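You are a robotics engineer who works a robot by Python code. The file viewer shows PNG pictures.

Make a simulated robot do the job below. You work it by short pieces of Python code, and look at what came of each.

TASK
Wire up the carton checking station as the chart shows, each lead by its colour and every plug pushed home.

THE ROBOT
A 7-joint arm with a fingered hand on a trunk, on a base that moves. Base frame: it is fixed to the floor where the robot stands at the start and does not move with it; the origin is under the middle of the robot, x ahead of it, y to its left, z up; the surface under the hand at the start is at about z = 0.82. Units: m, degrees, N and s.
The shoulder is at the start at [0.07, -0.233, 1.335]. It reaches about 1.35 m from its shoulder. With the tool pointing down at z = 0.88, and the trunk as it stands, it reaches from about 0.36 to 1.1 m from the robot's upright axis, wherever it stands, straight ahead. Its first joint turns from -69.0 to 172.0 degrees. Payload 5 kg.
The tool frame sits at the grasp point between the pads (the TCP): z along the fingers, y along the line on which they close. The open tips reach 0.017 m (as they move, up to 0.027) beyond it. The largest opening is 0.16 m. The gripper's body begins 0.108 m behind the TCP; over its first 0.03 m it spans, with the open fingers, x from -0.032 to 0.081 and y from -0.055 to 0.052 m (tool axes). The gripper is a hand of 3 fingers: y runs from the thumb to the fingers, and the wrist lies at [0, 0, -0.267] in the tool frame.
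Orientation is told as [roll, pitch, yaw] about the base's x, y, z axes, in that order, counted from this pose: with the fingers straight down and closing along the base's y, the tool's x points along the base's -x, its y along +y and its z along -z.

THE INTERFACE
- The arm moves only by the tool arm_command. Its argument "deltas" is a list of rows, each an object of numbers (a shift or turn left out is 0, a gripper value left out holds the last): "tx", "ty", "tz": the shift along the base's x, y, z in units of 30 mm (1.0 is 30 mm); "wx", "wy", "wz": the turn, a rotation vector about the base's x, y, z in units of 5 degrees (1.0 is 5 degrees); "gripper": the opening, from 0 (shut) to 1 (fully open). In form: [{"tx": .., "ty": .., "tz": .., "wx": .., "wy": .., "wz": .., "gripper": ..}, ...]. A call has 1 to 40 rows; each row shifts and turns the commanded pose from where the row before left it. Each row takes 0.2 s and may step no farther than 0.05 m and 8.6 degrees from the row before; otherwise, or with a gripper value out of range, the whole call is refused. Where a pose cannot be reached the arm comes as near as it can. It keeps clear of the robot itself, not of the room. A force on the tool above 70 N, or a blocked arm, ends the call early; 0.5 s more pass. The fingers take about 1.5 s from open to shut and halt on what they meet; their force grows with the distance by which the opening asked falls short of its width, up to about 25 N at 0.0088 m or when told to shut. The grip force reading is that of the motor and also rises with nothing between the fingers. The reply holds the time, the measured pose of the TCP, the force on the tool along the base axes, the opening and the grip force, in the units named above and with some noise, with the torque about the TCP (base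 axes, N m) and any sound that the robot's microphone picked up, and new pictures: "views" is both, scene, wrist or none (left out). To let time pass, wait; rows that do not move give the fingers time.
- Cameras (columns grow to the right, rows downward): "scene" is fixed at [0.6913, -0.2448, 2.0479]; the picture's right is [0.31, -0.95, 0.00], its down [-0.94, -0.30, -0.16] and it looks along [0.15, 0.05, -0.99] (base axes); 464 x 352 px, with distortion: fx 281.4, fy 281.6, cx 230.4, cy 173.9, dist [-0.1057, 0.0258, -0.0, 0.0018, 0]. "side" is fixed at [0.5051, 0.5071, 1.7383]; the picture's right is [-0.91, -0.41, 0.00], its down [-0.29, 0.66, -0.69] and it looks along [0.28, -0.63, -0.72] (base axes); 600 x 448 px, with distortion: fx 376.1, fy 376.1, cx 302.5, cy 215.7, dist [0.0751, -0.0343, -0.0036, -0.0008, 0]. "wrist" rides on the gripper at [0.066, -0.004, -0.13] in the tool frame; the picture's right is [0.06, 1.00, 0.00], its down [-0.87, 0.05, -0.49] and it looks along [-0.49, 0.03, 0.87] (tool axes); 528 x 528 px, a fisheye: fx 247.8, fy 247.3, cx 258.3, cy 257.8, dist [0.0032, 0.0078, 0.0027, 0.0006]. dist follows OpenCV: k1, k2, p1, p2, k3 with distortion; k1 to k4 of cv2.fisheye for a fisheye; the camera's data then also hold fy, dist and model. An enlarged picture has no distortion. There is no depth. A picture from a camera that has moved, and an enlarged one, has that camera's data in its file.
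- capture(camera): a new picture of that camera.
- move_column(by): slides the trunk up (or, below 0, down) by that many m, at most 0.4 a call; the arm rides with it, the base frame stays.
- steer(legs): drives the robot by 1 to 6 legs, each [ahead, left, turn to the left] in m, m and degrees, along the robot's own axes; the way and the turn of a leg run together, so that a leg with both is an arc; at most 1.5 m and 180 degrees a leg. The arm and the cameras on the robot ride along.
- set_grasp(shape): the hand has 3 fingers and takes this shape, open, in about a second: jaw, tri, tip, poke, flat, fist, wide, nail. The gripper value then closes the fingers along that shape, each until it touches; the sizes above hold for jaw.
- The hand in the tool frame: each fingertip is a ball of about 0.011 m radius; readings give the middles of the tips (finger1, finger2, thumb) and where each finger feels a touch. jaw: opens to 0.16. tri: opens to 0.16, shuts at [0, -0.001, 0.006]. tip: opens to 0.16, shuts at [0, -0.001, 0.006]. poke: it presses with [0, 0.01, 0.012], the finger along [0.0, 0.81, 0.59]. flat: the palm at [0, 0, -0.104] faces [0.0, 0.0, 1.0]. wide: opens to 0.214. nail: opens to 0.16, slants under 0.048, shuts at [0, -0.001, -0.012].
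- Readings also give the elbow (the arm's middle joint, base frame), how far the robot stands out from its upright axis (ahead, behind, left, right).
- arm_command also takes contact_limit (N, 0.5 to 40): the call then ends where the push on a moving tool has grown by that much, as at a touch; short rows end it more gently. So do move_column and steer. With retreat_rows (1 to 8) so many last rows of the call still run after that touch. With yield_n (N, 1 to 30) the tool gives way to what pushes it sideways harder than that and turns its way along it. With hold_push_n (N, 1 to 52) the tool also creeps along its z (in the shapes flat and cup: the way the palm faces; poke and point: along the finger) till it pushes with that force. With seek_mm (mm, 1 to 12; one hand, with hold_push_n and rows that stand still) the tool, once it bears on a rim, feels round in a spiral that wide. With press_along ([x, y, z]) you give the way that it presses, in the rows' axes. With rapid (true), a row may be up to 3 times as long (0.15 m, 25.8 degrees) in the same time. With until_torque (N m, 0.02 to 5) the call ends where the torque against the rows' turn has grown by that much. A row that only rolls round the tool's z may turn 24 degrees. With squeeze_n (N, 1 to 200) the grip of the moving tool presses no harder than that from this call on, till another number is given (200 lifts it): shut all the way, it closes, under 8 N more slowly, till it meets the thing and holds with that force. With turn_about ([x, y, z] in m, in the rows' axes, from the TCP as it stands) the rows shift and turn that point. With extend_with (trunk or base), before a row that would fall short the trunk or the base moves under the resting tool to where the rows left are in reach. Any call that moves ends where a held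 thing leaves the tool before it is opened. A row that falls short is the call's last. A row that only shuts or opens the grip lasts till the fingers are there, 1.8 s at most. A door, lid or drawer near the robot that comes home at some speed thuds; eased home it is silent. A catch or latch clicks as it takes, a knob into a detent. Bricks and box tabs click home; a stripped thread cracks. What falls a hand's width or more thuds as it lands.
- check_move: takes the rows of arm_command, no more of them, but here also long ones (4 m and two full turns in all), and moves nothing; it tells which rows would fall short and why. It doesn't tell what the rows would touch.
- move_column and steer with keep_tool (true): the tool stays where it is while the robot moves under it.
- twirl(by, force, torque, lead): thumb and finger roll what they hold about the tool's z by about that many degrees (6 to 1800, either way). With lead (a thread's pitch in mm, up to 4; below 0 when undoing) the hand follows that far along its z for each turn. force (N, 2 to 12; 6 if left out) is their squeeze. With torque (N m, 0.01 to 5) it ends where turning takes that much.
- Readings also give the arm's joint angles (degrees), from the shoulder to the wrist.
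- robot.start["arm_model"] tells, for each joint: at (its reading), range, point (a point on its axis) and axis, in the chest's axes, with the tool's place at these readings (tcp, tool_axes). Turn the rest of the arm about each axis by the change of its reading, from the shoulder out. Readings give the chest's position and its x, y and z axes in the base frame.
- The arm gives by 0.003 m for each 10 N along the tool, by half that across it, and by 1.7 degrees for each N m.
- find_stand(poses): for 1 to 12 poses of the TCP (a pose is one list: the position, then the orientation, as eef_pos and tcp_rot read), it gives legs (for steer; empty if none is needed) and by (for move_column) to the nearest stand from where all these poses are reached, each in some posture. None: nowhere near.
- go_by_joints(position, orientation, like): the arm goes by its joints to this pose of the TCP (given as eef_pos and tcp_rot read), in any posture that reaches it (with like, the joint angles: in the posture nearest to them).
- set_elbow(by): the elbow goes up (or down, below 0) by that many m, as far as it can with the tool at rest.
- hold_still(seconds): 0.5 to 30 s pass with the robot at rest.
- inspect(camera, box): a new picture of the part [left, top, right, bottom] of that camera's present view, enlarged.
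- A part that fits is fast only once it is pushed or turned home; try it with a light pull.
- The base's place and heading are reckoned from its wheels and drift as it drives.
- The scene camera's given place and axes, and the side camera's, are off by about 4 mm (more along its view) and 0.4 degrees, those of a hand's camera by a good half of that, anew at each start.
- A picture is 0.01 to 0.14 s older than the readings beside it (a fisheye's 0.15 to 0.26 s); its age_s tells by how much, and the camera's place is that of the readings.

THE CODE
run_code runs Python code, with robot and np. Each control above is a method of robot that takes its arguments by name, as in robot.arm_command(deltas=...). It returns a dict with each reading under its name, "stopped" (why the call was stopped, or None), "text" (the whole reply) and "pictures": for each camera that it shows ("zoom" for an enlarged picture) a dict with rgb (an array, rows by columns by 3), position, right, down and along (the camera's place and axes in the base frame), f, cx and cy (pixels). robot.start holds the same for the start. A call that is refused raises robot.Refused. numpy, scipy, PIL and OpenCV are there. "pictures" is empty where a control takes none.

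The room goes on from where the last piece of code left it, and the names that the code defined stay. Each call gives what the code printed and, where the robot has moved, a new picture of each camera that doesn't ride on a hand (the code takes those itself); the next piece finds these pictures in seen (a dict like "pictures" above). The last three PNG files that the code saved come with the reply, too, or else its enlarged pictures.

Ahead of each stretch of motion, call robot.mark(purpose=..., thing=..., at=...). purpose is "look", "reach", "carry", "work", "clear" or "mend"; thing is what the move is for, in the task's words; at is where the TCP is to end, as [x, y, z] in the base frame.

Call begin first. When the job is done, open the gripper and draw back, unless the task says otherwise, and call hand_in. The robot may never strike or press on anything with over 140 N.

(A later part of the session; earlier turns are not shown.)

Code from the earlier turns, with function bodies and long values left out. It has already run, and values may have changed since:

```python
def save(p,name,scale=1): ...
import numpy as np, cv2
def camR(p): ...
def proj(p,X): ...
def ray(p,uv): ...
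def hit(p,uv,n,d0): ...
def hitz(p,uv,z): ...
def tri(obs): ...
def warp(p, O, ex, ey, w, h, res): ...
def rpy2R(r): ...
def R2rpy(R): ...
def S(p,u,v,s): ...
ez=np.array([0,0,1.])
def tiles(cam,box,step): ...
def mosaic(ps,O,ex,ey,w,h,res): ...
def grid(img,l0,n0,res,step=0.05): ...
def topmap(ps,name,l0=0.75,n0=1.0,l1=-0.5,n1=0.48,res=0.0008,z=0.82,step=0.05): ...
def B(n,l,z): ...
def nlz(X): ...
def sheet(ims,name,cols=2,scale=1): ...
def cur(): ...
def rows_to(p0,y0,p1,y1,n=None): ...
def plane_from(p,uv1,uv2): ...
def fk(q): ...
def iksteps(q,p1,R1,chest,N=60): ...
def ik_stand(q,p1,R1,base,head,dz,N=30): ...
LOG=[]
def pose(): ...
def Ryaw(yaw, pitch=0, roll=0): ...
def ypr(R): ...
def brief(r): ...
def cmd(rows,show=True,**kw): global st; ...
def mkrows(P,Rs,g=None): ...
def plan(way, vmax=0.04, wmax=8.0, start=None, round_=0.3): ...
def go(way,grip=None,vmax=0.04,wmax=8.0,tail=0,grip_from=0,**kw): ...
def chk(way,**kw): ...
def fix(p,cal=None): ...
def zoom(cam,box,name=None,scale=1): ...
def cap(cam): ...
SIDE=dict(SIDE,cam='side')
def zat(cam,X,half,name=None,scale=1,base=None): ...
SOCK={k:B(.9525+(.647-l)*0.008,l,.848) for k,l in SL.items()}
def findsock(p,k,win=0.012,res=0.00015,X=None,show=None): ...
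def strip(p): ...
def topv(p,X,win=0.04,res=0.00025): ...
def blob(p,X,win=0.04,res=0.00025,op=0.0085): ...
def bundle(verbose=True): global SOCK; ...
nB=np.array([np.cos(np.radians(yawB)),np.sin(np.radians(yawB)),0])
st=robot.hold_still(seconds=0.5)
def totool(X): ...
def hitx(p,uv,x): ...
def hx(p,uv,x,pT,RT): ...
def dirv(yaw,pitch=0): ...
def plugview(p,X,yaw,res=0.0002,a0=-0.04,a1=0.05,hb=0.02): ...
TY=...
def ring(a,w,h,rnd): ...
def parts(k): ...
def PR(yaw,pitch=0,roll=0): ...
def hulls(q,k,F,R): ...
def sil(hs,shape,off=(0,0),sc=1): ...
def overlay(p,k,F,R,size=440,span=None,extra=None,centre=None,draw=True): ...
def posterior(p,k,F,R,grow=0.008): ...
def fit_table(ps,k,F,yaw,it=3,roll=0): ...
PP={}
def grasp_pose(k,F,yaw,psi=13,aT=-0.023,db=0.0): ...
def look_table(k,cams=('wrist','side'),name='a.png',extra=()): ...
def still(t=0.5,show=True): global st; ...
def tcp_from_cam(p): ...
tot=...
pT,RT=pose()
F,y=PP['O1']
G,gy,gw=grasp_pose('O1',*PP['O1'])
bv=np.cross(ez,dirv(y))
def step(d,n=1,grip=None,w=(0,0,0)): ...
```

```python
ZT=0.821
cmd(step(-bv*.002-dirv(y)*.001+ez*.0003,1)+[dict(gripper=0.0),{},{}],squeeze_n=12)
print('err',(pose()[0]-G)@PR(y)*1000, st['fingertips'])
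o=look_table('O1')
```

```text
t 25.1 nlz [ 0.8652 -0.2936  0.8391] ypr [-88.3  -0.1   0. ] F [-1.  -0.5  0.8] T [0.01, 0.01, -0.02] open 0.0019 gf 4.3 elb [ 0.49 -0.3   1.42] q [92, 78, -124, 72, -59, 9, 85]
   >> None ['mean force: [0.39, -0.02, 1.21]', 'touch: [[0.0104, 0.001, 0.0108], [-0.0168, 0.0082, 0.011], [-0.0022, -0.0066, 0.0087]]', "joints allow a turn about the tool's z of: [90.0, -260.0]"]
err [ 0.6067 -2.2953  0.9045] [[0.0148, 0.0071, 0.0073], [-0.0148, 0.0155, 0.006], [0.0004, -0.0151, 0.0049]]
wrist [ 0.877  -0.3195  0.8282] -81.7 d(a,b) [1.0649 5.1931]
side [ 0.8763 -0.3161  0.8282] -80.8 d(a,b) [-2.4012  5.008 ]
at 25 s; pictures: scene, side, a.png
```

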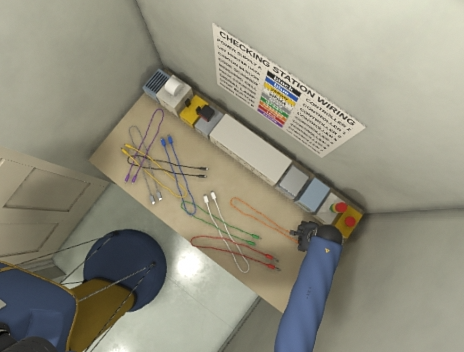

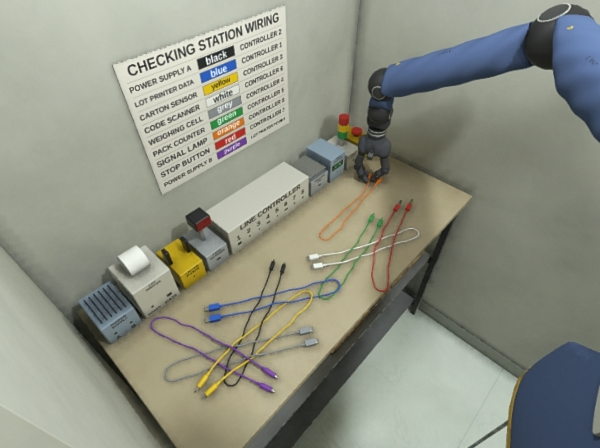

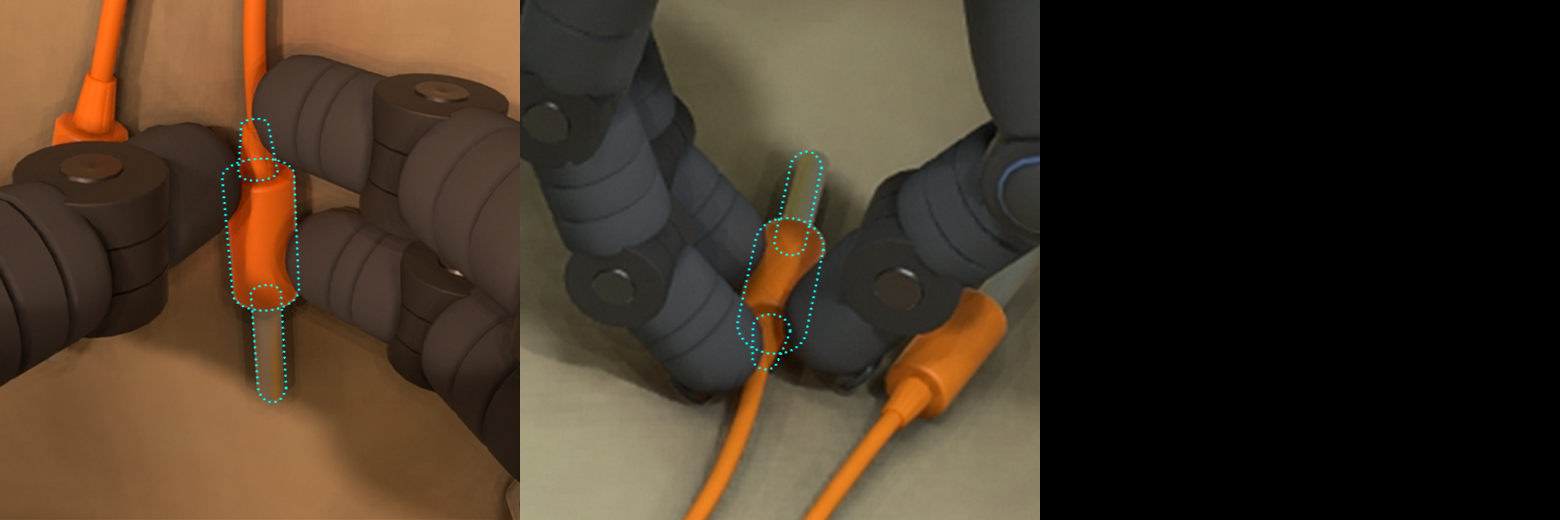

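```python
PP['O1']=o['wrist'][:2]
still(1.0)
o=look_table('O1')
def inhand(F,R):
    pT,RT=pose(); return (F-pT)@RT, RT.T@R
Fh,Rh=inhand(o['wrist'][0],PR(o['wrist'][1])); print(Fh*1000,Rh)
zat('wrist',pose()[0]-ez*.01,55,'b.png',2)
```

```text
t 26.1 nlz [ 0.8652 -0.2936  0.8393] ypr [-88.3  -0.2   0. ] F [0.1 0.6 1.3] T [-0.01, -0.01, -0.03] open 0.0016 gf 5.0 elb [ 0.49 -0.3   1.42] q [92, 78, -124, 72, -59, 9, 85]
   >> None ['mean force: [-0.39, 0.47, 1.47]', 'touch: [[0.0101, 0.0006, 0.0106], [-0.0159, 0.0084, 0.0104], [-0.0025, -0.0061, 0.0088]]']
   tips [[0.0158, 0.0079, 0.0071], [-0.0146, 0.0147, 0.0073], [-0.0003, -0.014, 0.0044]]
wrist [ 0.8774 -0.3194  0.8282] -83.2 d(a,b) [0.0665 0.4147]
side [ 0.8765 -0.3161  0.8282] -79.7 d(a,b) [-3.2525  1.1715]
[-28.3956   2.2242  11.2037] [[-0.9961  0.0883 -0.0035]
 [ 0.0883  0.9961  0.    ]
 [ 0.0035 -0.0003 -1.    ]]
at 26 s; pictures: scene, side, a.png, b.png
```

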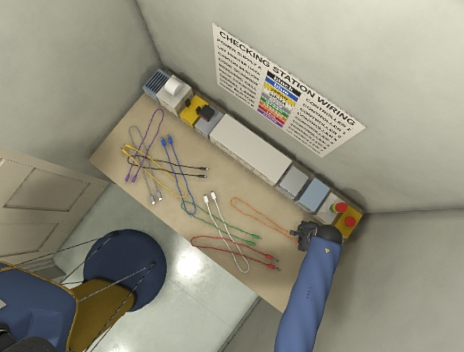

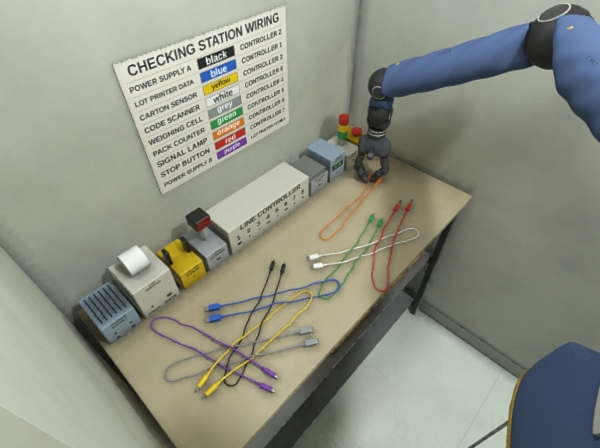

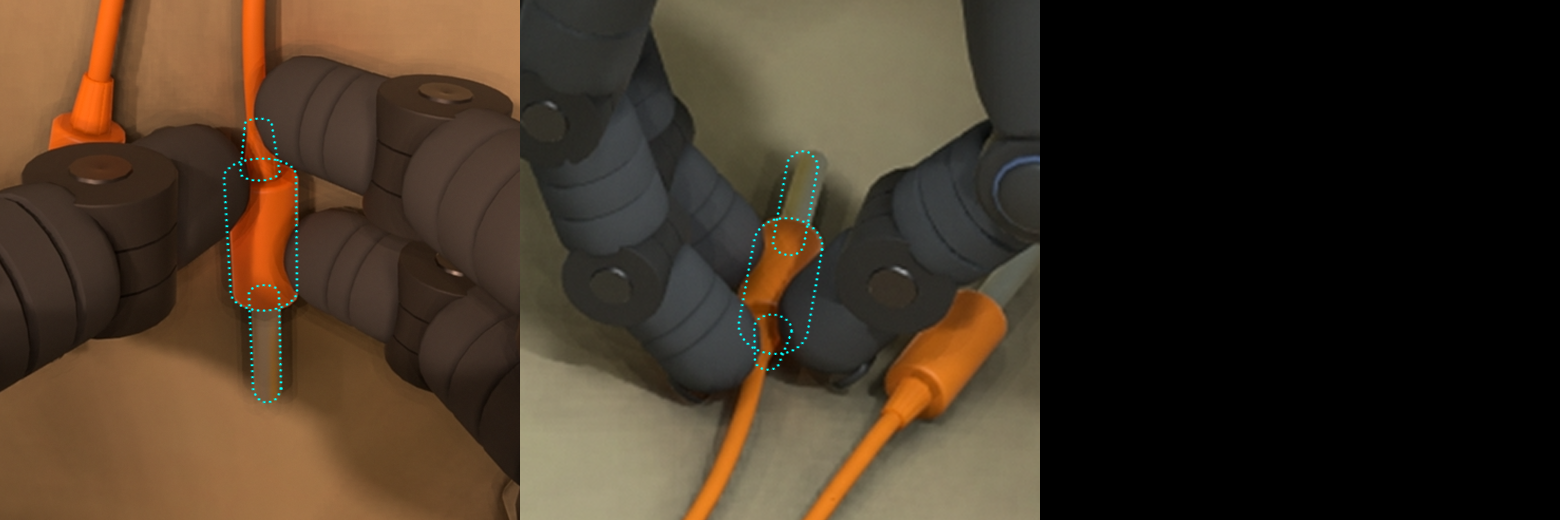

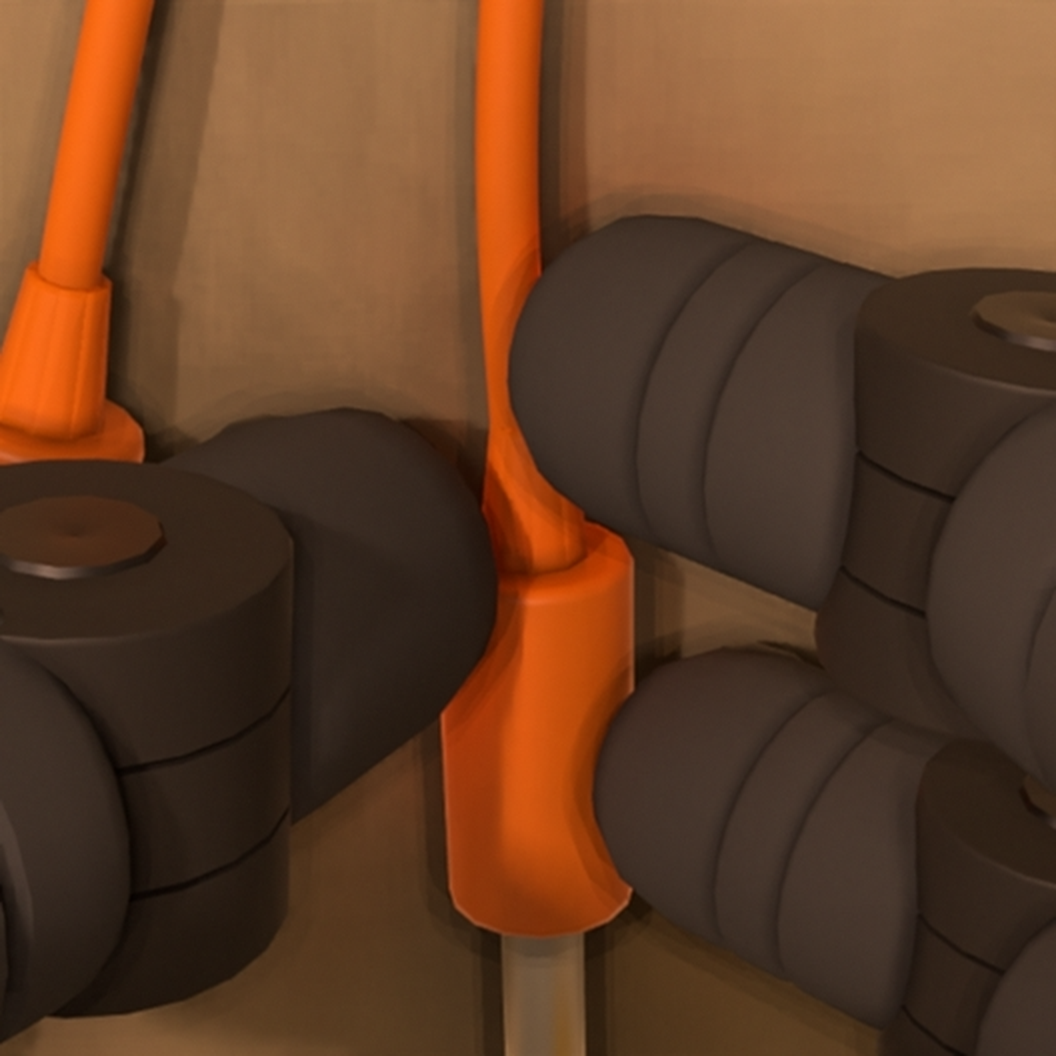

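```python
ref=zat('wrist',pose()[0]+dirv(-88)*.02-ez*.01,80)
robot.mark(purpose='carry',thing='orange plug to the signal lamp',at=(SOCK['SL']-nB*.07+ez*.011).tolist())
cmd(step(ez*.032,4)+[{},{}],squeeze_n=25)
print(st['fingertips'])
def look_hand(k,Fh,Rh,name='a.png',extra=None,cams=('wrist','side'),span=.11):
    pT,RT=pose(); F=pT+RT@Fh; R=RT@Rh; sh=[]; ps=[]
    for cam in cams:
        p=zat(cam,F,{'scene':22,'side':30,'wrist':85}[cam]); ps.append(p); sh.append(overlay(p,k,F,R,size=640,span=span,extra=extra,centre=F))
    sheet(sh,name,cols=len(cams)); return ps
ps=look_hand('O1',Fh,Rh)
```

```text
t 27.1 nlz [ 0.8653 -0.292   0.8541] ypr [-88.3  -0.1   0. ] F [-0.2  0.3  0.8] T [0.02, 0.01, -0.01] open 0.0 gf 10.0 elb [ 0.48 -0.3   1.42] q [93, 79, -123, 73, -61, 8, 85]
   >> stopped in row 4: the held thing left the tool; the commanded pose is now the measured one ["joints allow a turn about the tool's z of: [90.0, -260.0]", 'stopped in row 4: the held thing left the tool; the commanded pose is now the measured one']
[[0.0155, 0.0051, 0.0053], [-0.0151, 0.0074, 0.0046], [-0.0001, -0.007, 0.0025]]
at 27 s; pictures: scene, side, a.png
```

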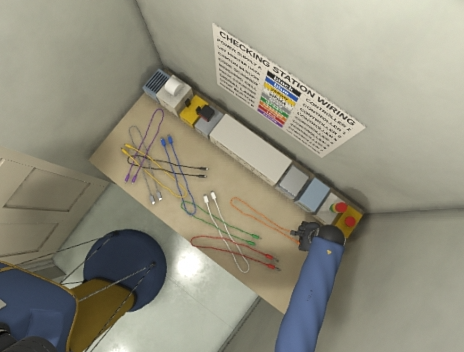

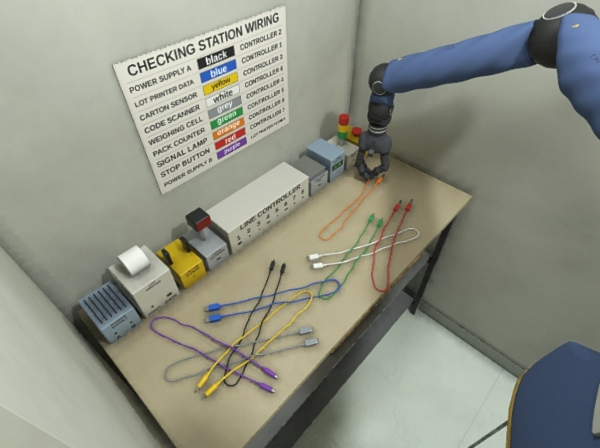

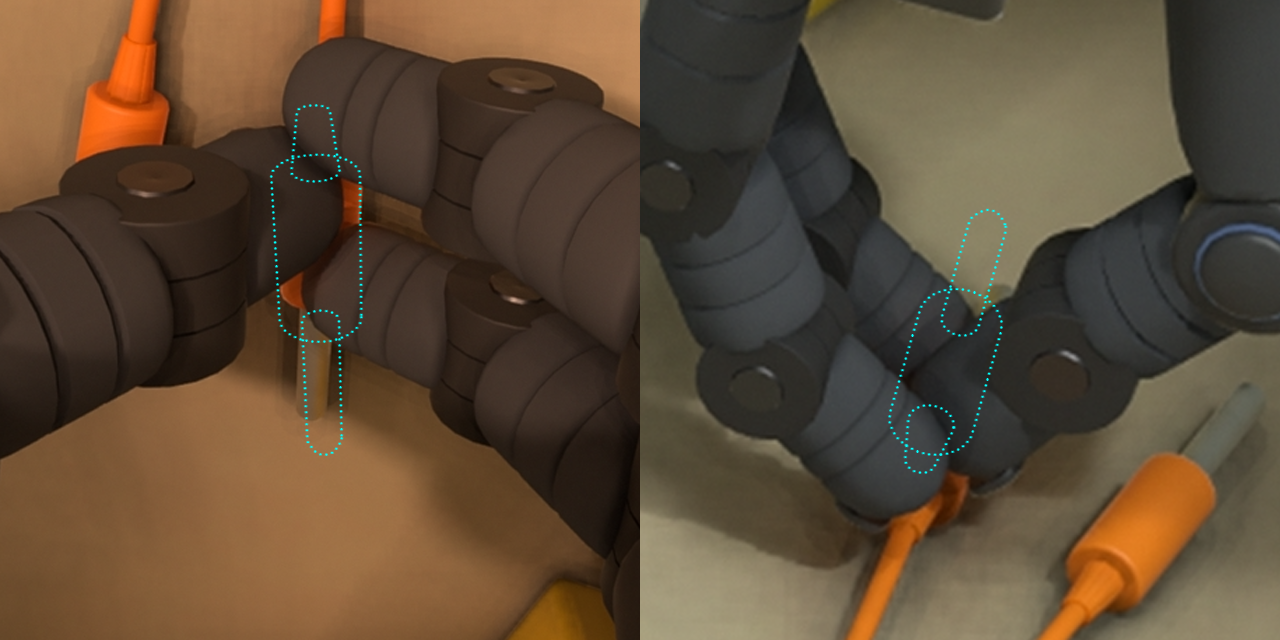

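```python
r14=[L[2] for L in LOG if L][0]; p14,R14=np.array(r14['eef_pos']),rpy2R(r14['tcp_rot'])
u,v=proj(SIDE,p14+[0,0,.05]); half=70; hy=half*448/600
z14=zoom('side',[round(u-half),round(v-hy),round(u+half),round(v+hy)])
for nm,uv,x in [('f1 tip',(479,490),.015),('f2 tip',(453,440),-.015),('f1 DIP',(427,506),.0265),('f1 PIP',(381,441),.0275),('th tip',(578,447),0),('th DIP',(653,434),.012),('th PIP',(716,354),.016),('f1 nail',(488,518),.015),('th nail',(570,476),0)]:
    print(nm,hx(*S(z14,*uv,1.7),x,p14,R14)*1000)
o=look_table('O1',cams=('side',))
zat('side',pose()[0],25,'b.png',1.7)
```

```text
f1 tip [ 15.      22.8765 -12.7893]
f2 tip [-15.      22.3316 -13.0388]
f1 DIP [ 26.5     48.3938 -20.9183]
f1 PIP [ 27.5     68.6756 -58.0906]
th tip [ -0.     -23.5769 -10.6092]
th DIP [ 12.     -48.3644 -20.8546]
th PIP [ 16.     -67.1724 -58.2996]
f1 nail [15.     18.01    2.6261]
th nail [ -0.     -21.7547   3.6967]
side [ 0.8929 -0.3112  0.8282] -55.4 d(a,b) [ 0.0062 17.9432]
at 27 s; pictures: a.png, b.png
```

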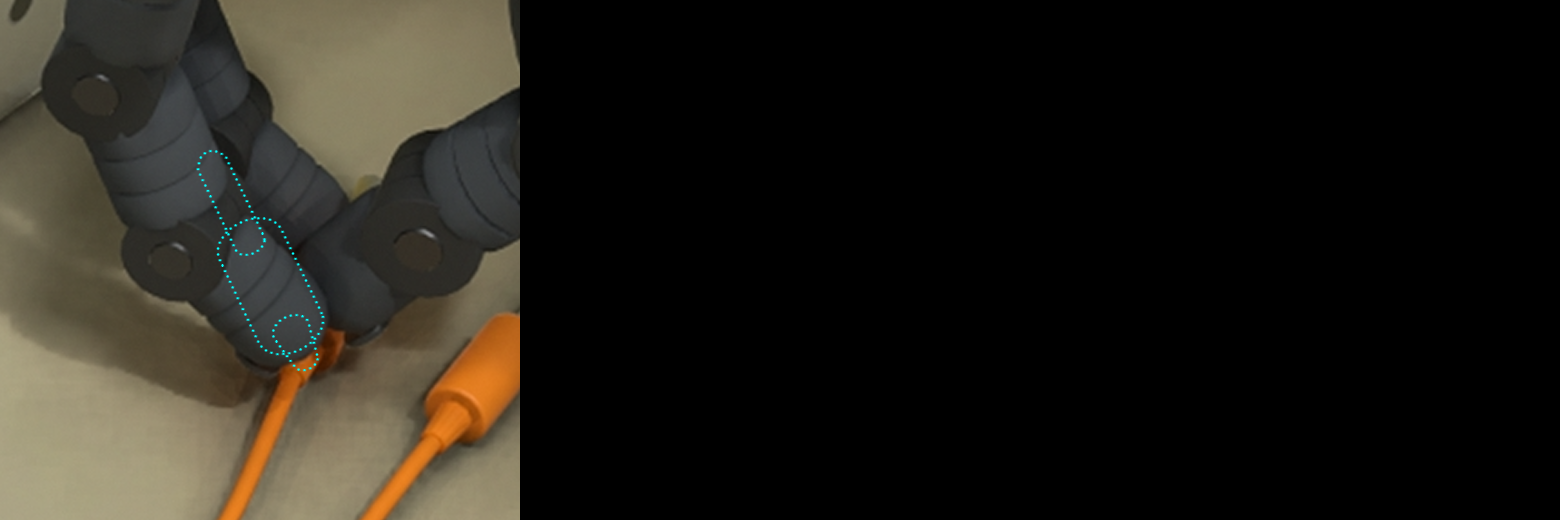

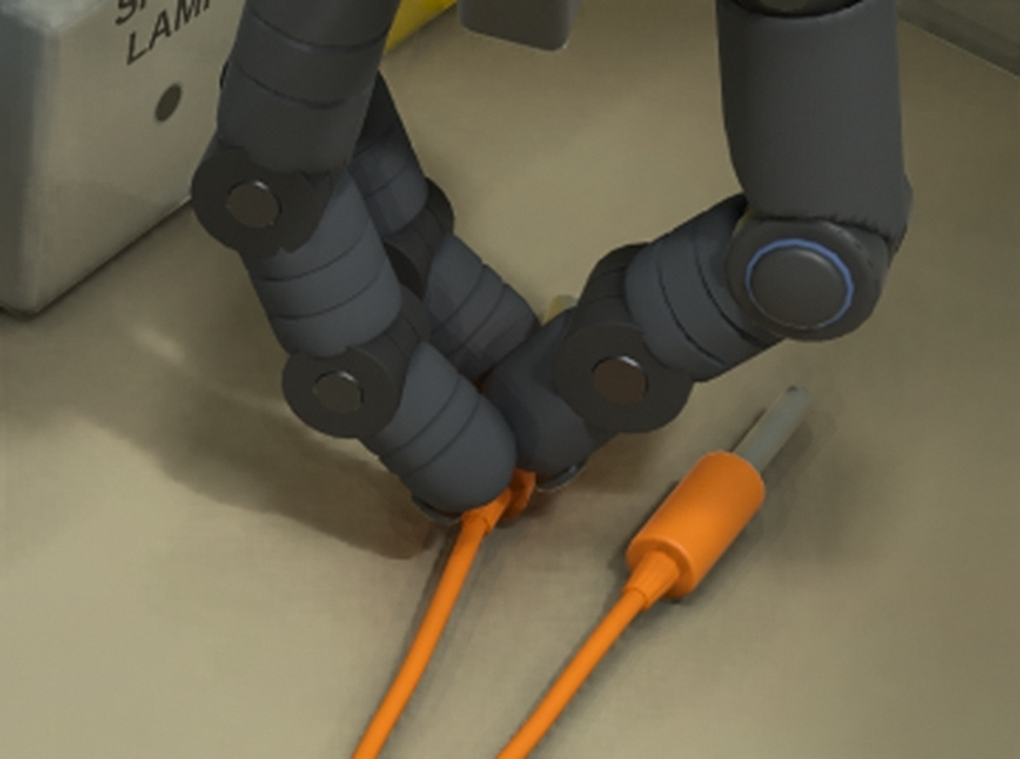

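```python
robot.mark(purpose='mend',thing='orange lead plug',at=B(.872,-.295,.822).tolist())
go([(B(.842,-.285,.885),(-88,0,0))],grip=0.04,vmax=.02)
st=robot.set_grasp(shape='nail'); LOG.append(None); brief(st)
PP['O1']=(B(.876,-.319,ZT+.007),-88); PP['O2']=(PP['O2'][0]-nB*.006,-101)
o=look_table('O1'); PP['O1']=o['wrist'][:2]
o=look_table('O2',name='b.png'); PP['O2']=o['wrist'][:2]
print((PP['O2'][0]-PP['O1'][0])@PR(PP['O1'][1]))
```

```text
t 28.5 nlz [ 0.8384 -0.288   0.8862] ypr [-87.8  -0.2   0.1] F [-0.3  0.4  0. ] T [-0.03, -0.01, -0.03] open 0.0398 gf 0.1 elb [ 0.44 -0.33  1.42] q [96, 83, -121, 79, -65, 5, 85]
   >> None ["joints allow a turn about the tool's z of: [90.0, -260.0]"]
t 29.4 nlz [ 0.8387 -0.2878  0.886 ] ypr [-87.8  -0.2   0.1] F [ 0.4  0.7 -0.4] T [-0.01, 0.01, 0.0] open 0.1589 gf 0.1 elb [ 0.44 -0.33  1.42] q [96, 83, -121, 79, -65, 5, 85]
wrist [ 0.8767 -0.3198  0.828 ] -87.5 d(a,b) [1.0366 0.3926]
side [ 0.8749 -0.3176  0.828 ] -87.6 d(a,b) [-1.6882 -0.4998]
wrist [ 0.8366 -0.3249  0.8282] -100.2 d(a,b) [2.5766 4.3383]
side [ 0.8344 -0.3223  0.8282] -100.6 d(a,b) [-0.2946  2.4933]
[-0.0101 -0.0392  0.0002]
at 29 s; pictures: scene, side, a.png, b.png
```

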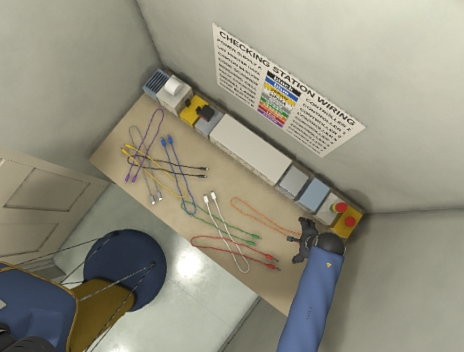

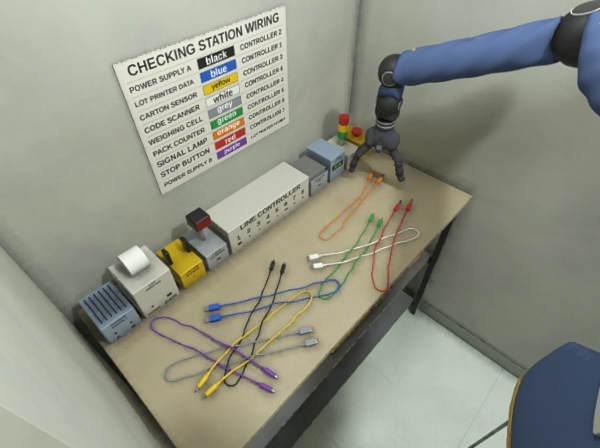

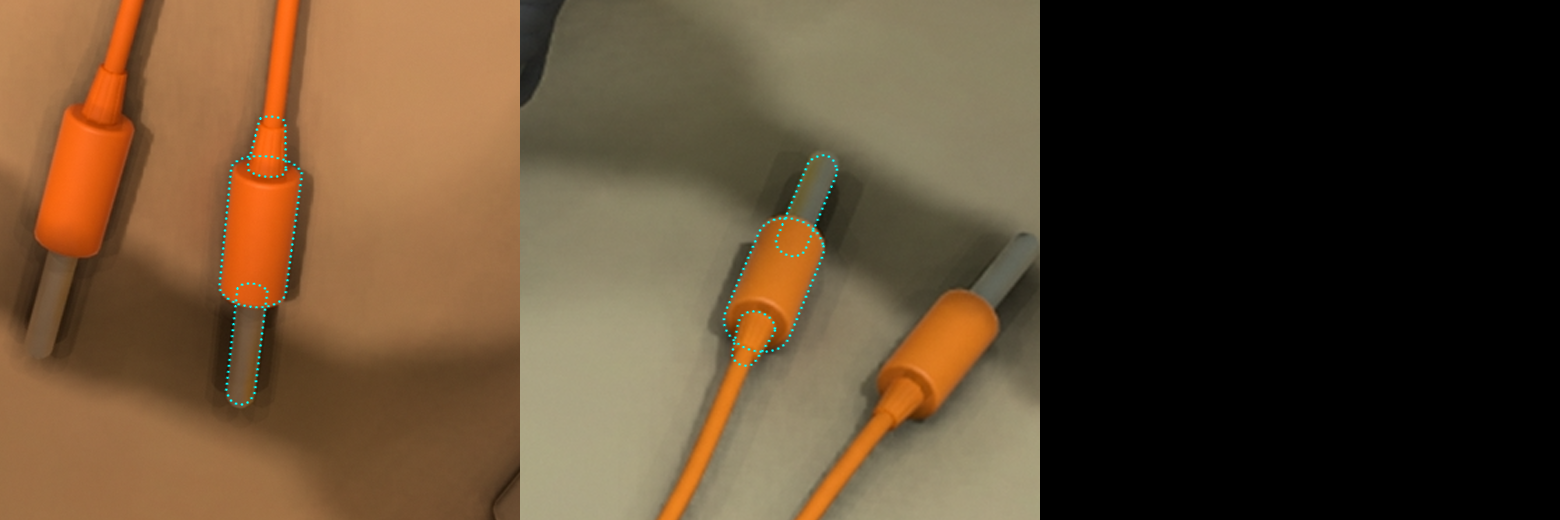

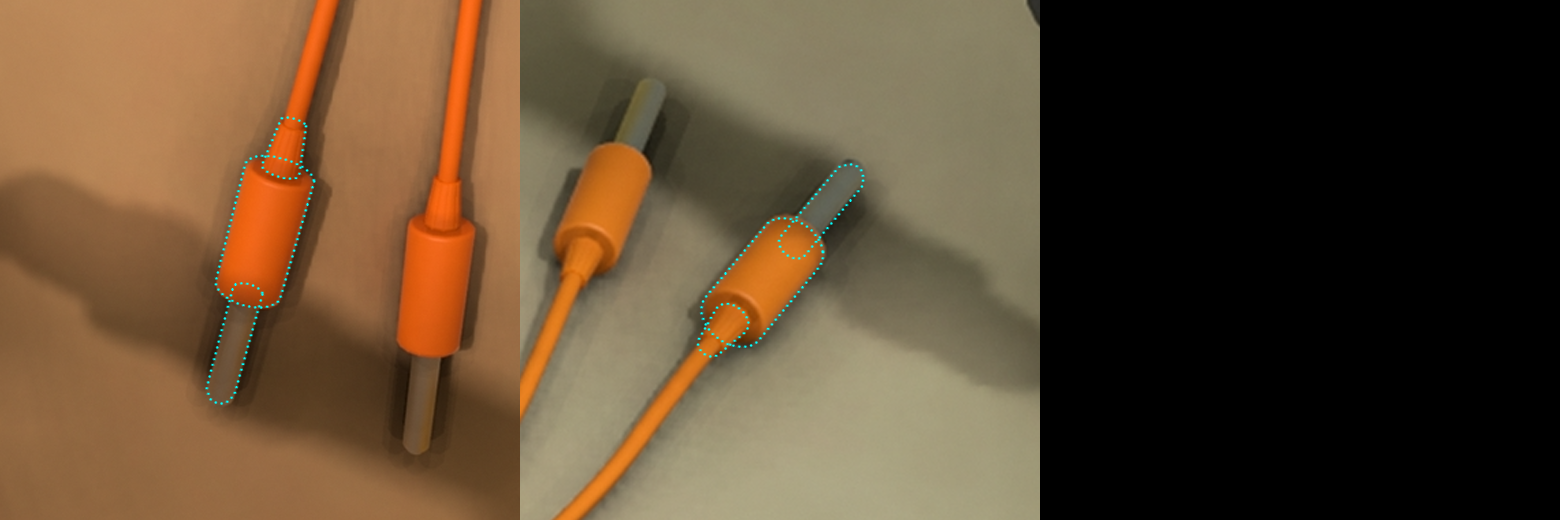

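```python
sh=[]
def handview(p,x=0.012,res=0.0004):
    pT,RT=pose(); O=pT+RT@np.array([x,.11,-.09])
    im=warp(fix(p),O,-RT[:,1],RT[:,2],550,300,res).copy()
    for y in range(-100,101,20): u=int((110-y)/1000/res); cv2.line(im,(u,0),(u,8),(0,255,255)); cv2.putText(im,str(y),(u-10,20),0,.35,(0,255,255))
    for z in range(-80,21,20): v=int((z+90)/1000/res); cv2.line(im,(0,v),(8,v),(0,255,255)); cv2.putText(im,str(z),(10,v+4),0,.35,(0,255,255))
    return im
for g in (0.085,0.065):
    cmd([dict(gripper=g/0.16)]); print(st['fingertips'])
    sh.append(handview(zat('side',pose()[0]+[0,0,.03],45)))
sheet(sh,'a.png',cols=2,scale=1.5)
```

```text
t 32.3 nlz [ 0.8397 -0.2865  0.8844] ypr [-87.8  -0.2   0.1] F [0.4 0.4 1.4] T [0.02, 0.04, 0.03] open 0.0843 gf 0.2 elb [ 0.44 -0.33  1.43] q [96, 83, -121, 79, -65, 5, 85]
   >> None ['mean force: [0.03, -0.04, -0.05]', "joints allow a turn about the tool's z of: [90.0, -260.0]"]
[[0.0144, 0.0532, 0.0063], [-0.0153, 0.0518, 0.0071], [-0.0002, -0.0542, 0.0043]]
t 33.6 nlz [ 0.8396 -0.2865  0.8844] ypr [-87.8  -0.2   0.1] F [ 1.  -0.4  0.2] T [0.01, 0.01, 0.01] open 0.0655 gf 0.0 elb [ 0.44 -0.33  1.43] q [96, 83, -121, 79, -65, 5, 85]
   >> None ['mean force: [-0.18, 0.23, 0.1]', "joints allow a turn about the tool's z of: [90.0, -260.0]"]
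[[0.0153, 0.0431, 0.0011], [-0.0152, 0.0438, 0.0011], [-0.0008, -0.0435, 0.0]]
at 34 s; pictures: scene, side, a.png
```

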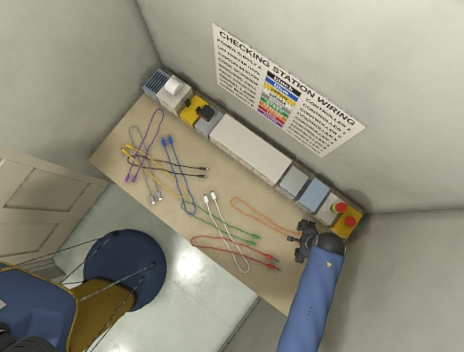

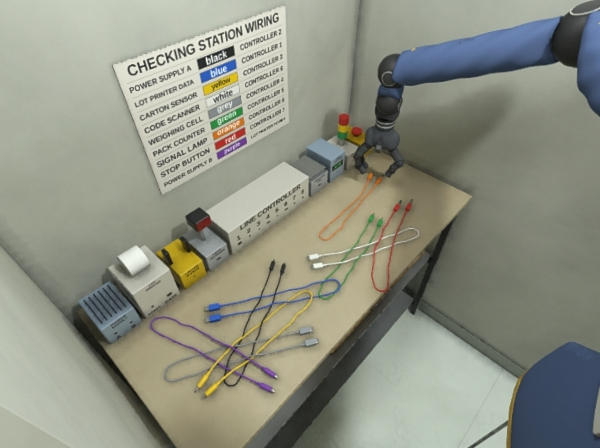

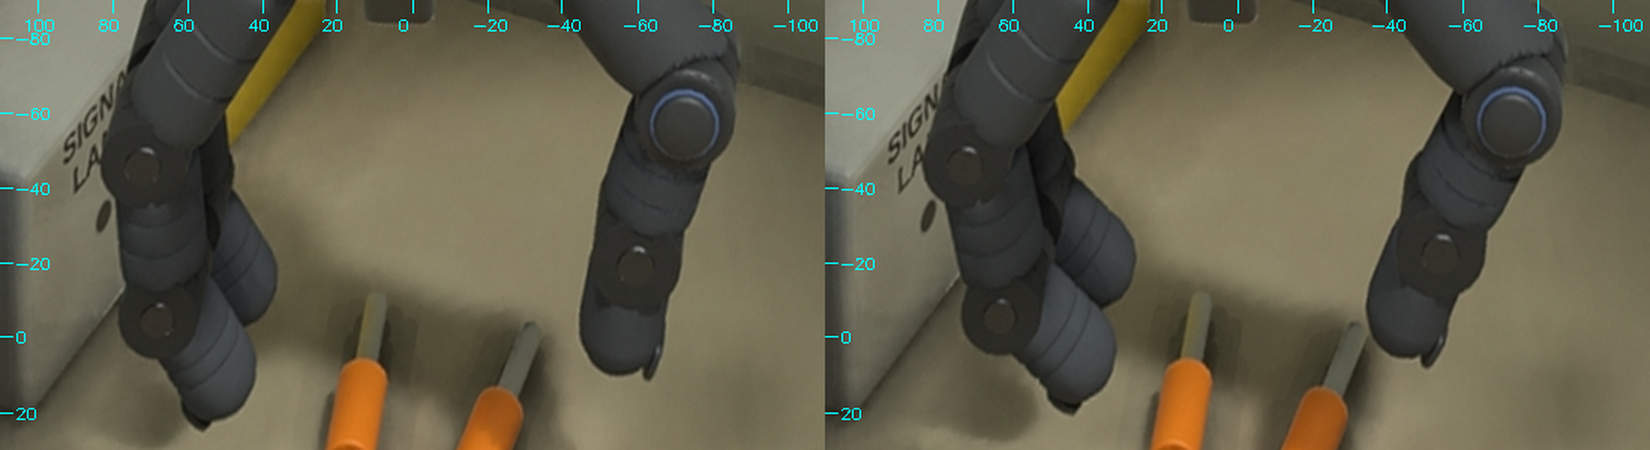

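```python
def grasp_pose(k,F,yaw,psi=None,aT=-0.0205,db=0.0):
    t=TY[k[0]]
    if psi is None: psi={'O':9,'R':9,'N':7,'Y':7,'K':7,'P':7,'W':10,'G':10,'B':11}[k[0]]
    s=np.sin(np.radians(psi)); y=.0085+t['w']/2
    d=dirv(yaw); X=F+(aT-y*s)*d+(db-.0075*s)*np.cross(ez,d); X[2]=ZT+.0005
    return X,yaw+psi
G,gy=grasp_pose('O1',*PP['O1']); y=PP['O1'][1]; bv=np.cross(ez,dirv(y)); print(nlz(G),gy)
# thumb tip (tool) at opening 0.06
Tt=np.array([0,-.0415,-.003]); Rr=Ryaw(gy,0,14); print('lean dir',(-Rr[:,2])@bv)
Tw=PP['O1'][0]-dirv(y)*.0165-bv*.0195; Tw[2]=ZT+.0155
P1=Tw-Rr@Tt
Tw2=Tw-bv*.026; P2=Tw2-Ryaw(gy)@Tt
print(nlz(P1),nlz(P2))
for P_,R_ in ((P1,Rr),(P2,Ryaw(gy))):
    print([nlz(P_+R_@np.array(t)).round(3) for t in ([-.015,.041,-.002],[-.015,.062,-.02],[-.015,.071,-.056])])
```

```text
[ 0.8672 -0.299   0.8215] -78.5286041607198
lean dir -0.23894343561846598
[ 0.8878 -0.2908  0.8436] [ 0.8641 -0.3001  0.8335]
[array([ 0.929, -0.284,  0.855]), array([ 0.943, -0.275,  0.878]), array([ 0.943, -0.275,  0.915])]
[array([ 0.907, -0.292,  0.835]), array([ 0.925, -0.281,  0.853]), array([ 0.933, -0.277,  0.89 ])]
at 34 s; pictures: none, as the robot has not moved
```

```python
P1=P1-bv*.0015
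go([(P1+ez*.02,(gy,0,14))],grip=0.06,vmax=.02,tail=1); print(st['fingertips'], (pose()[0]-P1)@PR(y)*1000)
go([(P1,(gy,0,14))],vmax=.005,contact_limit=5); print((pose()[0]-P1)@PR(y)*1000)
if not st['stopped']:
    go([(P2+ez*.001,(gy,0,0))],vmax=.006,wmax=3,contact_limit=6)
    print((pose()[0]-P2)@PR(y)*1000)
o=look_table('O1')
```

```text
t 35.1 nlz [ 0.8867 -0.2931  0.8642] ypr [-78.9   0.2  13.9] F [-0.9  0.5  0.4] T [0.0, -0.01, 0.01] open 0.0596 gf 0.1 elb [ 0.42 -0.34  1.42] q [92, 85, -120, 77, -48, 10, 74]
   >> None ["joints allow a turn about the tool's z of: [100.0, -250.0]"]
[[0.0155, 0.0394, -0.0031], [-0.0153, 0.041, -0.0028], [-0.0004, -0.0414, -0.0042]] [ 1.7527 -0.3519 20.5711]
t 36.7 nlz [ 0.8878 -0.2899  0.8426] ypr [-78.2  -0.1  14. ] F [ 0.  -0.7  0.6] T [-0.01, 0.03, 0.01] open 0.0596 gf 0.1 elb [ 0.43 -0.33  1.42] q [89, 84, -121, 76, -46, 10, 74]
   >> None ["joints allow a turn about the tool's z of: [100.0, -250.0]"]
[-0.8543  1.8625 -1.0289]
t 38.4 nlz [ 0.8638 -0.2985  0.8346] ypr [-78.8  -0.1   0.2] F [ 0.5  0.3 -0.7] T [-0.03, 0.03, 0.0] open 0.0596 gf 0.0 elb [ 0.48 -0.3   1.41] q [90, 78, -122, 72, -58, 9, 75]
   >> None ["joints allow a turn about the tool's z of: [100.0, -250.0]"]
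[-1.5748  0.3726  1.1   ]
wrist [ 0.8775 -0.3196  0.828 ] -87.2 d(a,b) [0.0876 0.7677]
side [ 0.8749 -0.3173  0.828 ] -87.5 d(a,b) [-3.0623 -0.7777]
at 38 s; pictures: scene, side, a.png
```

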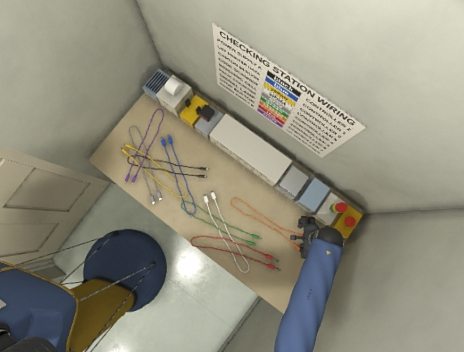

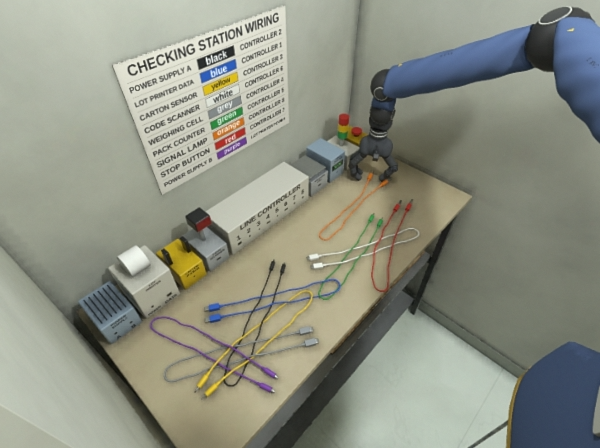

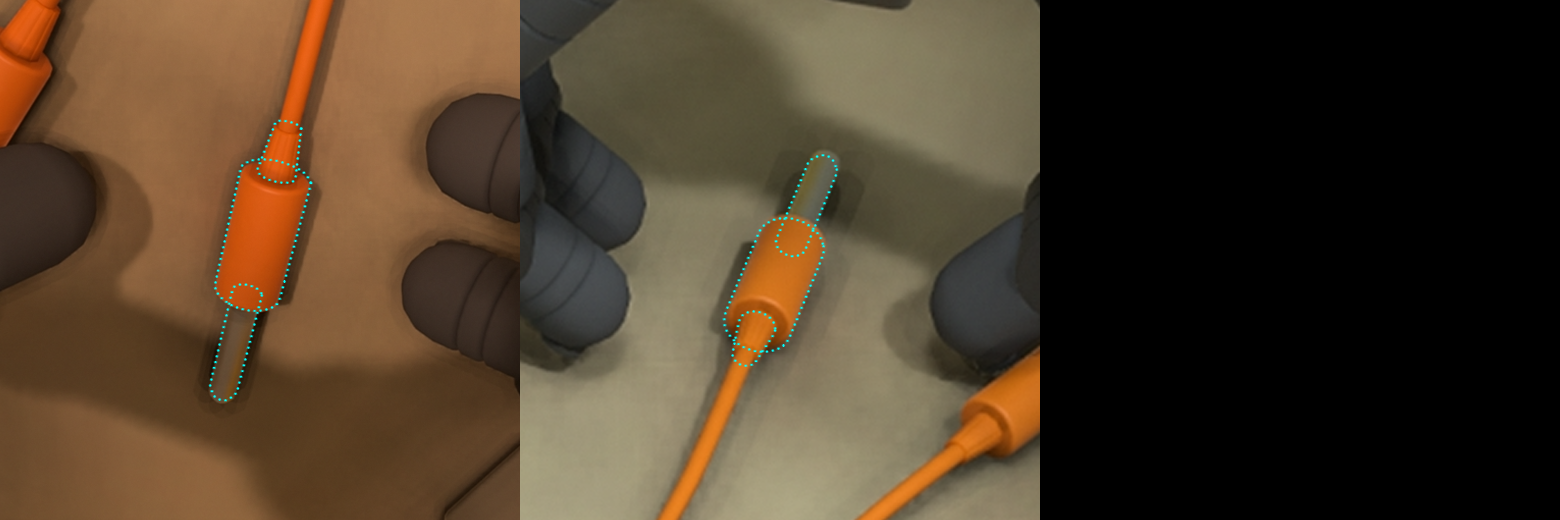

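```python
PP['O1']=o['wrist'][:2]; y=PP['O1'][1]
G,gy=grasp_pose('O1',*PP['O1'])
go([(G+ez*.011,(gy,0,0))],grip=0.022,tail=3); print((pose()[0]-G)@PR(y)*1000,st['fingertips'])
go([(G+ez*.004,(gy,0,0))],vmax=.004,contact_limit=4); print((pose()[0]-G)@PR(y)*1000,st['fingertips'])
o=look_table('O1')
```

```text
t 39.6 nlz [ 0.8689 -0.2999  0.8317] ypr [-78.4   0.1   0. ] F [-0.3 -0.  -0.2] T [-0.04, 0.01, 0.0] open 0.0257 gf 5.7 elb [ 0.49 -0.3   1.41] q [89, 77, -122, 71, -58, 10, 74]
   >> None ['mean force: [0.01, 0.1, 0.07]', "joints allow a turn about the tool's z of: [100.0, -250.0]"]
[ 1.4495  0.5417 10.2   ] [[0.0148, 0.0217, -0.0125], [-0.0153, 0.0199, -0.0116], [0.0006, -0.024, -0.0139]]
t 40.3 nlz [ 0.8675 -0.2985  0.8279] ypr [-78.1   0.1   0.1] F [-0.   0.4 -0.4] T [0.03, 0.01, 0.0] open 0.0224 gf 0.0 elb [ 0.49 -0.3   1.41] q [88, 77, -122, 71, -58, 10, 74]
   >> None ["joints allow a turn about the tool's z of: [100.0, -250.0]"]
[-0.3869 -0.1707  6.4   ] [[0.015, 0.0213, -0.0119], [-0.0145, 0.0222, -0.0123], [0.0, -0.0233, -0.0127]]
wrist [ 0.8772 -0.3192  0.828 ] -87.4 d(a,b) [-0.4556 -0.0882]
side [ 0.8747 -0.3175  0.828 ] -87.8 d(a,b) [-3.0574 -1.8019]
at 40 s; pictures: scene, side, a.png
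```

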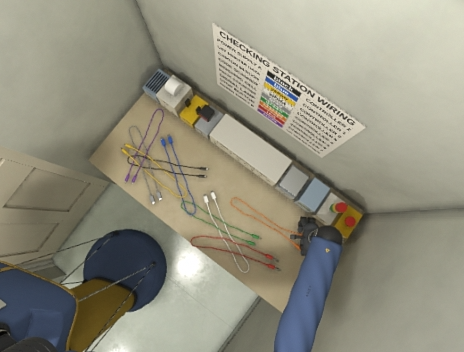

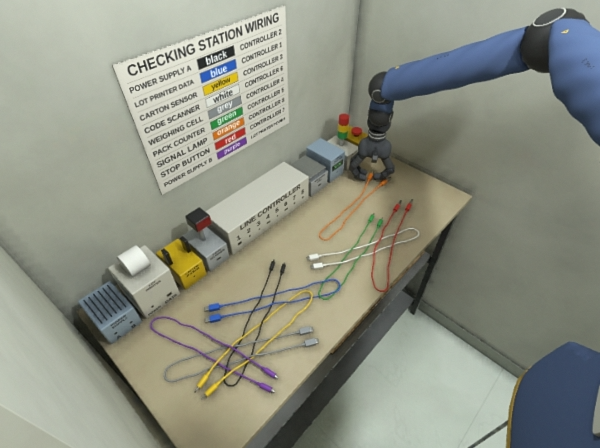

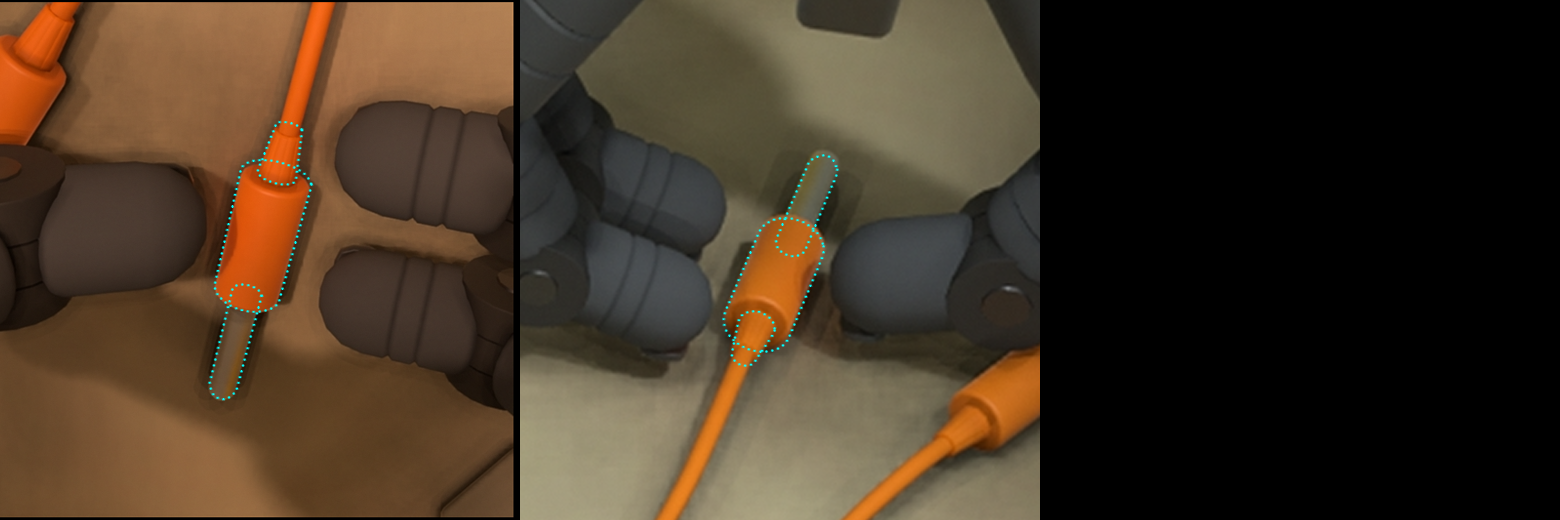

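```python
cmd([{}]*5,hold_push_n=3); print((pose()[0]-G)@PR(y)*1000,st['fingertips'])
cmd([dict(gripper=0.0),{},{}],hold_push_n=3,squeeze_n=5); print((pose()[0]-G)@PR(y)*1000,st['fingertips'])
o=look_table('O1')
```

```text
t 41.6 nlz [ 0.8676 -0.2981  0.8224] ypr [-78.1   0.1   0.1] F [-0.4 -0.   1.3] T [-0.03, 0.06, 0.05] open 0.0224 gf 0.0 elb [ 0.49 -0.3   1.4 ] q [88, 77, -122, 70, -57, 10, 74]
   >> None ['mean force: [-0.05, -0.11, 0.01]', 'touch: [-, -, [0.0043, -0.0533, -0.0089]]', "joints allow a turn about the tool's z of: [100.0, -250.0]"]
[-0.7768  0.0483  0.9   ] [[0.015, 0.0213, -0.0119], [-0.0145, 0.0222, -0.0123], [0.0, -0.0233, -0.0127]]
t 43.2 nlz [ 0.8677 -0.298   0.8224] ypr [-78.3   0.    0.2] F [0.1 0.4 2.8] T [-0.01, -0.01, -0.03] open 0.0039 gf 5.5 elb [ 0.49 -0.3   1.4 ] q [88, 77, -122, 70, -57, 10, 74]
   >> None ['mean force: [0.58, 0.67, 2.66]', 'touch: [[0.0133, 0.0029, -0.0067], [-0.0116, 0.0035, -0.0047], [-0.0038, -0.0069, -0.0047]]', "joints allow a turn about the tool's z of: [100.0, -250.0]"]
[-0.772   0.1482  0.9   ] [[0.0151, 0.0114, -0.0118], [-0.0153, 0.0128, -0.0119], [0.0009, -0.0162, -0.0125]]
wrist [ 0.8754 -0.3198  0.828 ] -84.8 d(a,b) [-0.6463 -1.9445]
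side [ 0.875 -0.318  0.828] -82.5 d(a,b) [-2.3979 -1.7112]
at 44 s; pictures: scene, side, a.png
```

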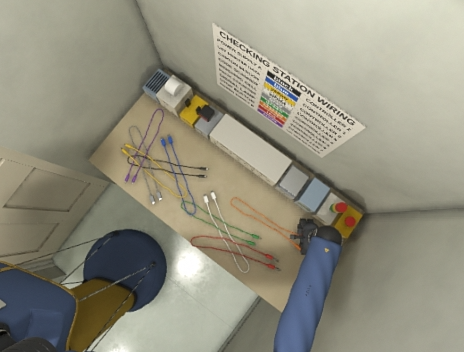

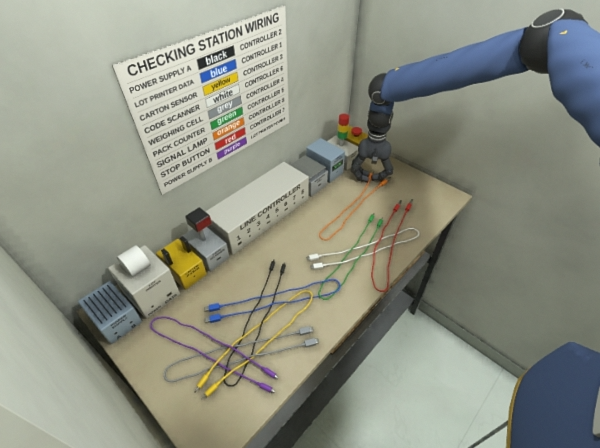

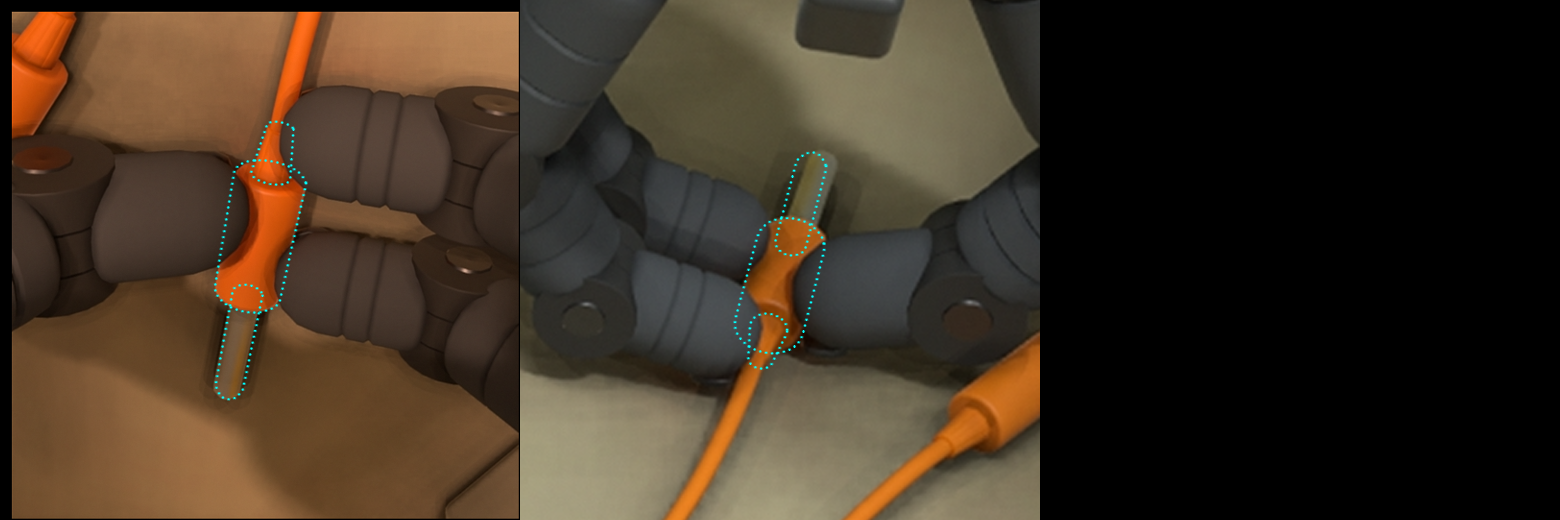

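```python
Fh,Rh=inhand(o['wrist'][0],PR(-86.3)); print(Fh*1000)
robot.mark(purpose='carry',thing='orange plug to the signal lamp',at=(SOCK['SL']-nB*.07+ez*.0).tolist())
cmd(step(ez*.032,4)+[{},{}])
print(st['fingertips'])
ps=look_hand('O1',Fh,Rh,span=.09)
```

```text
[-22.6275  -4.4711  -5.6156]
t 46.0 nlz [ 0.8663 -0.2974  0.8541] ypr [-78.1  -0.2  -0.2] F [ 0.1 -0.1 -1.3] T [0.02, -0.01, 0.02] open 0.0033 gf 5.1 elb [ 0.48 -0.31  1.42] q [91, 79, -120, 72, -62, 8, 74]
   >> None ['mean force: [-0.17, -0.07, -0.1]', 'touch: [[0.0113, 0.0028, -0.0043], [-0.0123, 0.004, -0.0051], [-0.0049, -0.0076, -0.0027]]', "joints allow a turn about the tool's z of: [100.0, -250.0]"]
[[0.0153, 0.01, -0.0121], [-0.0153, 0.0128, -0.0119], [0.0009, -0.0162, -0.0125]]
at 46 s; pictures: scene, side, a.png
```

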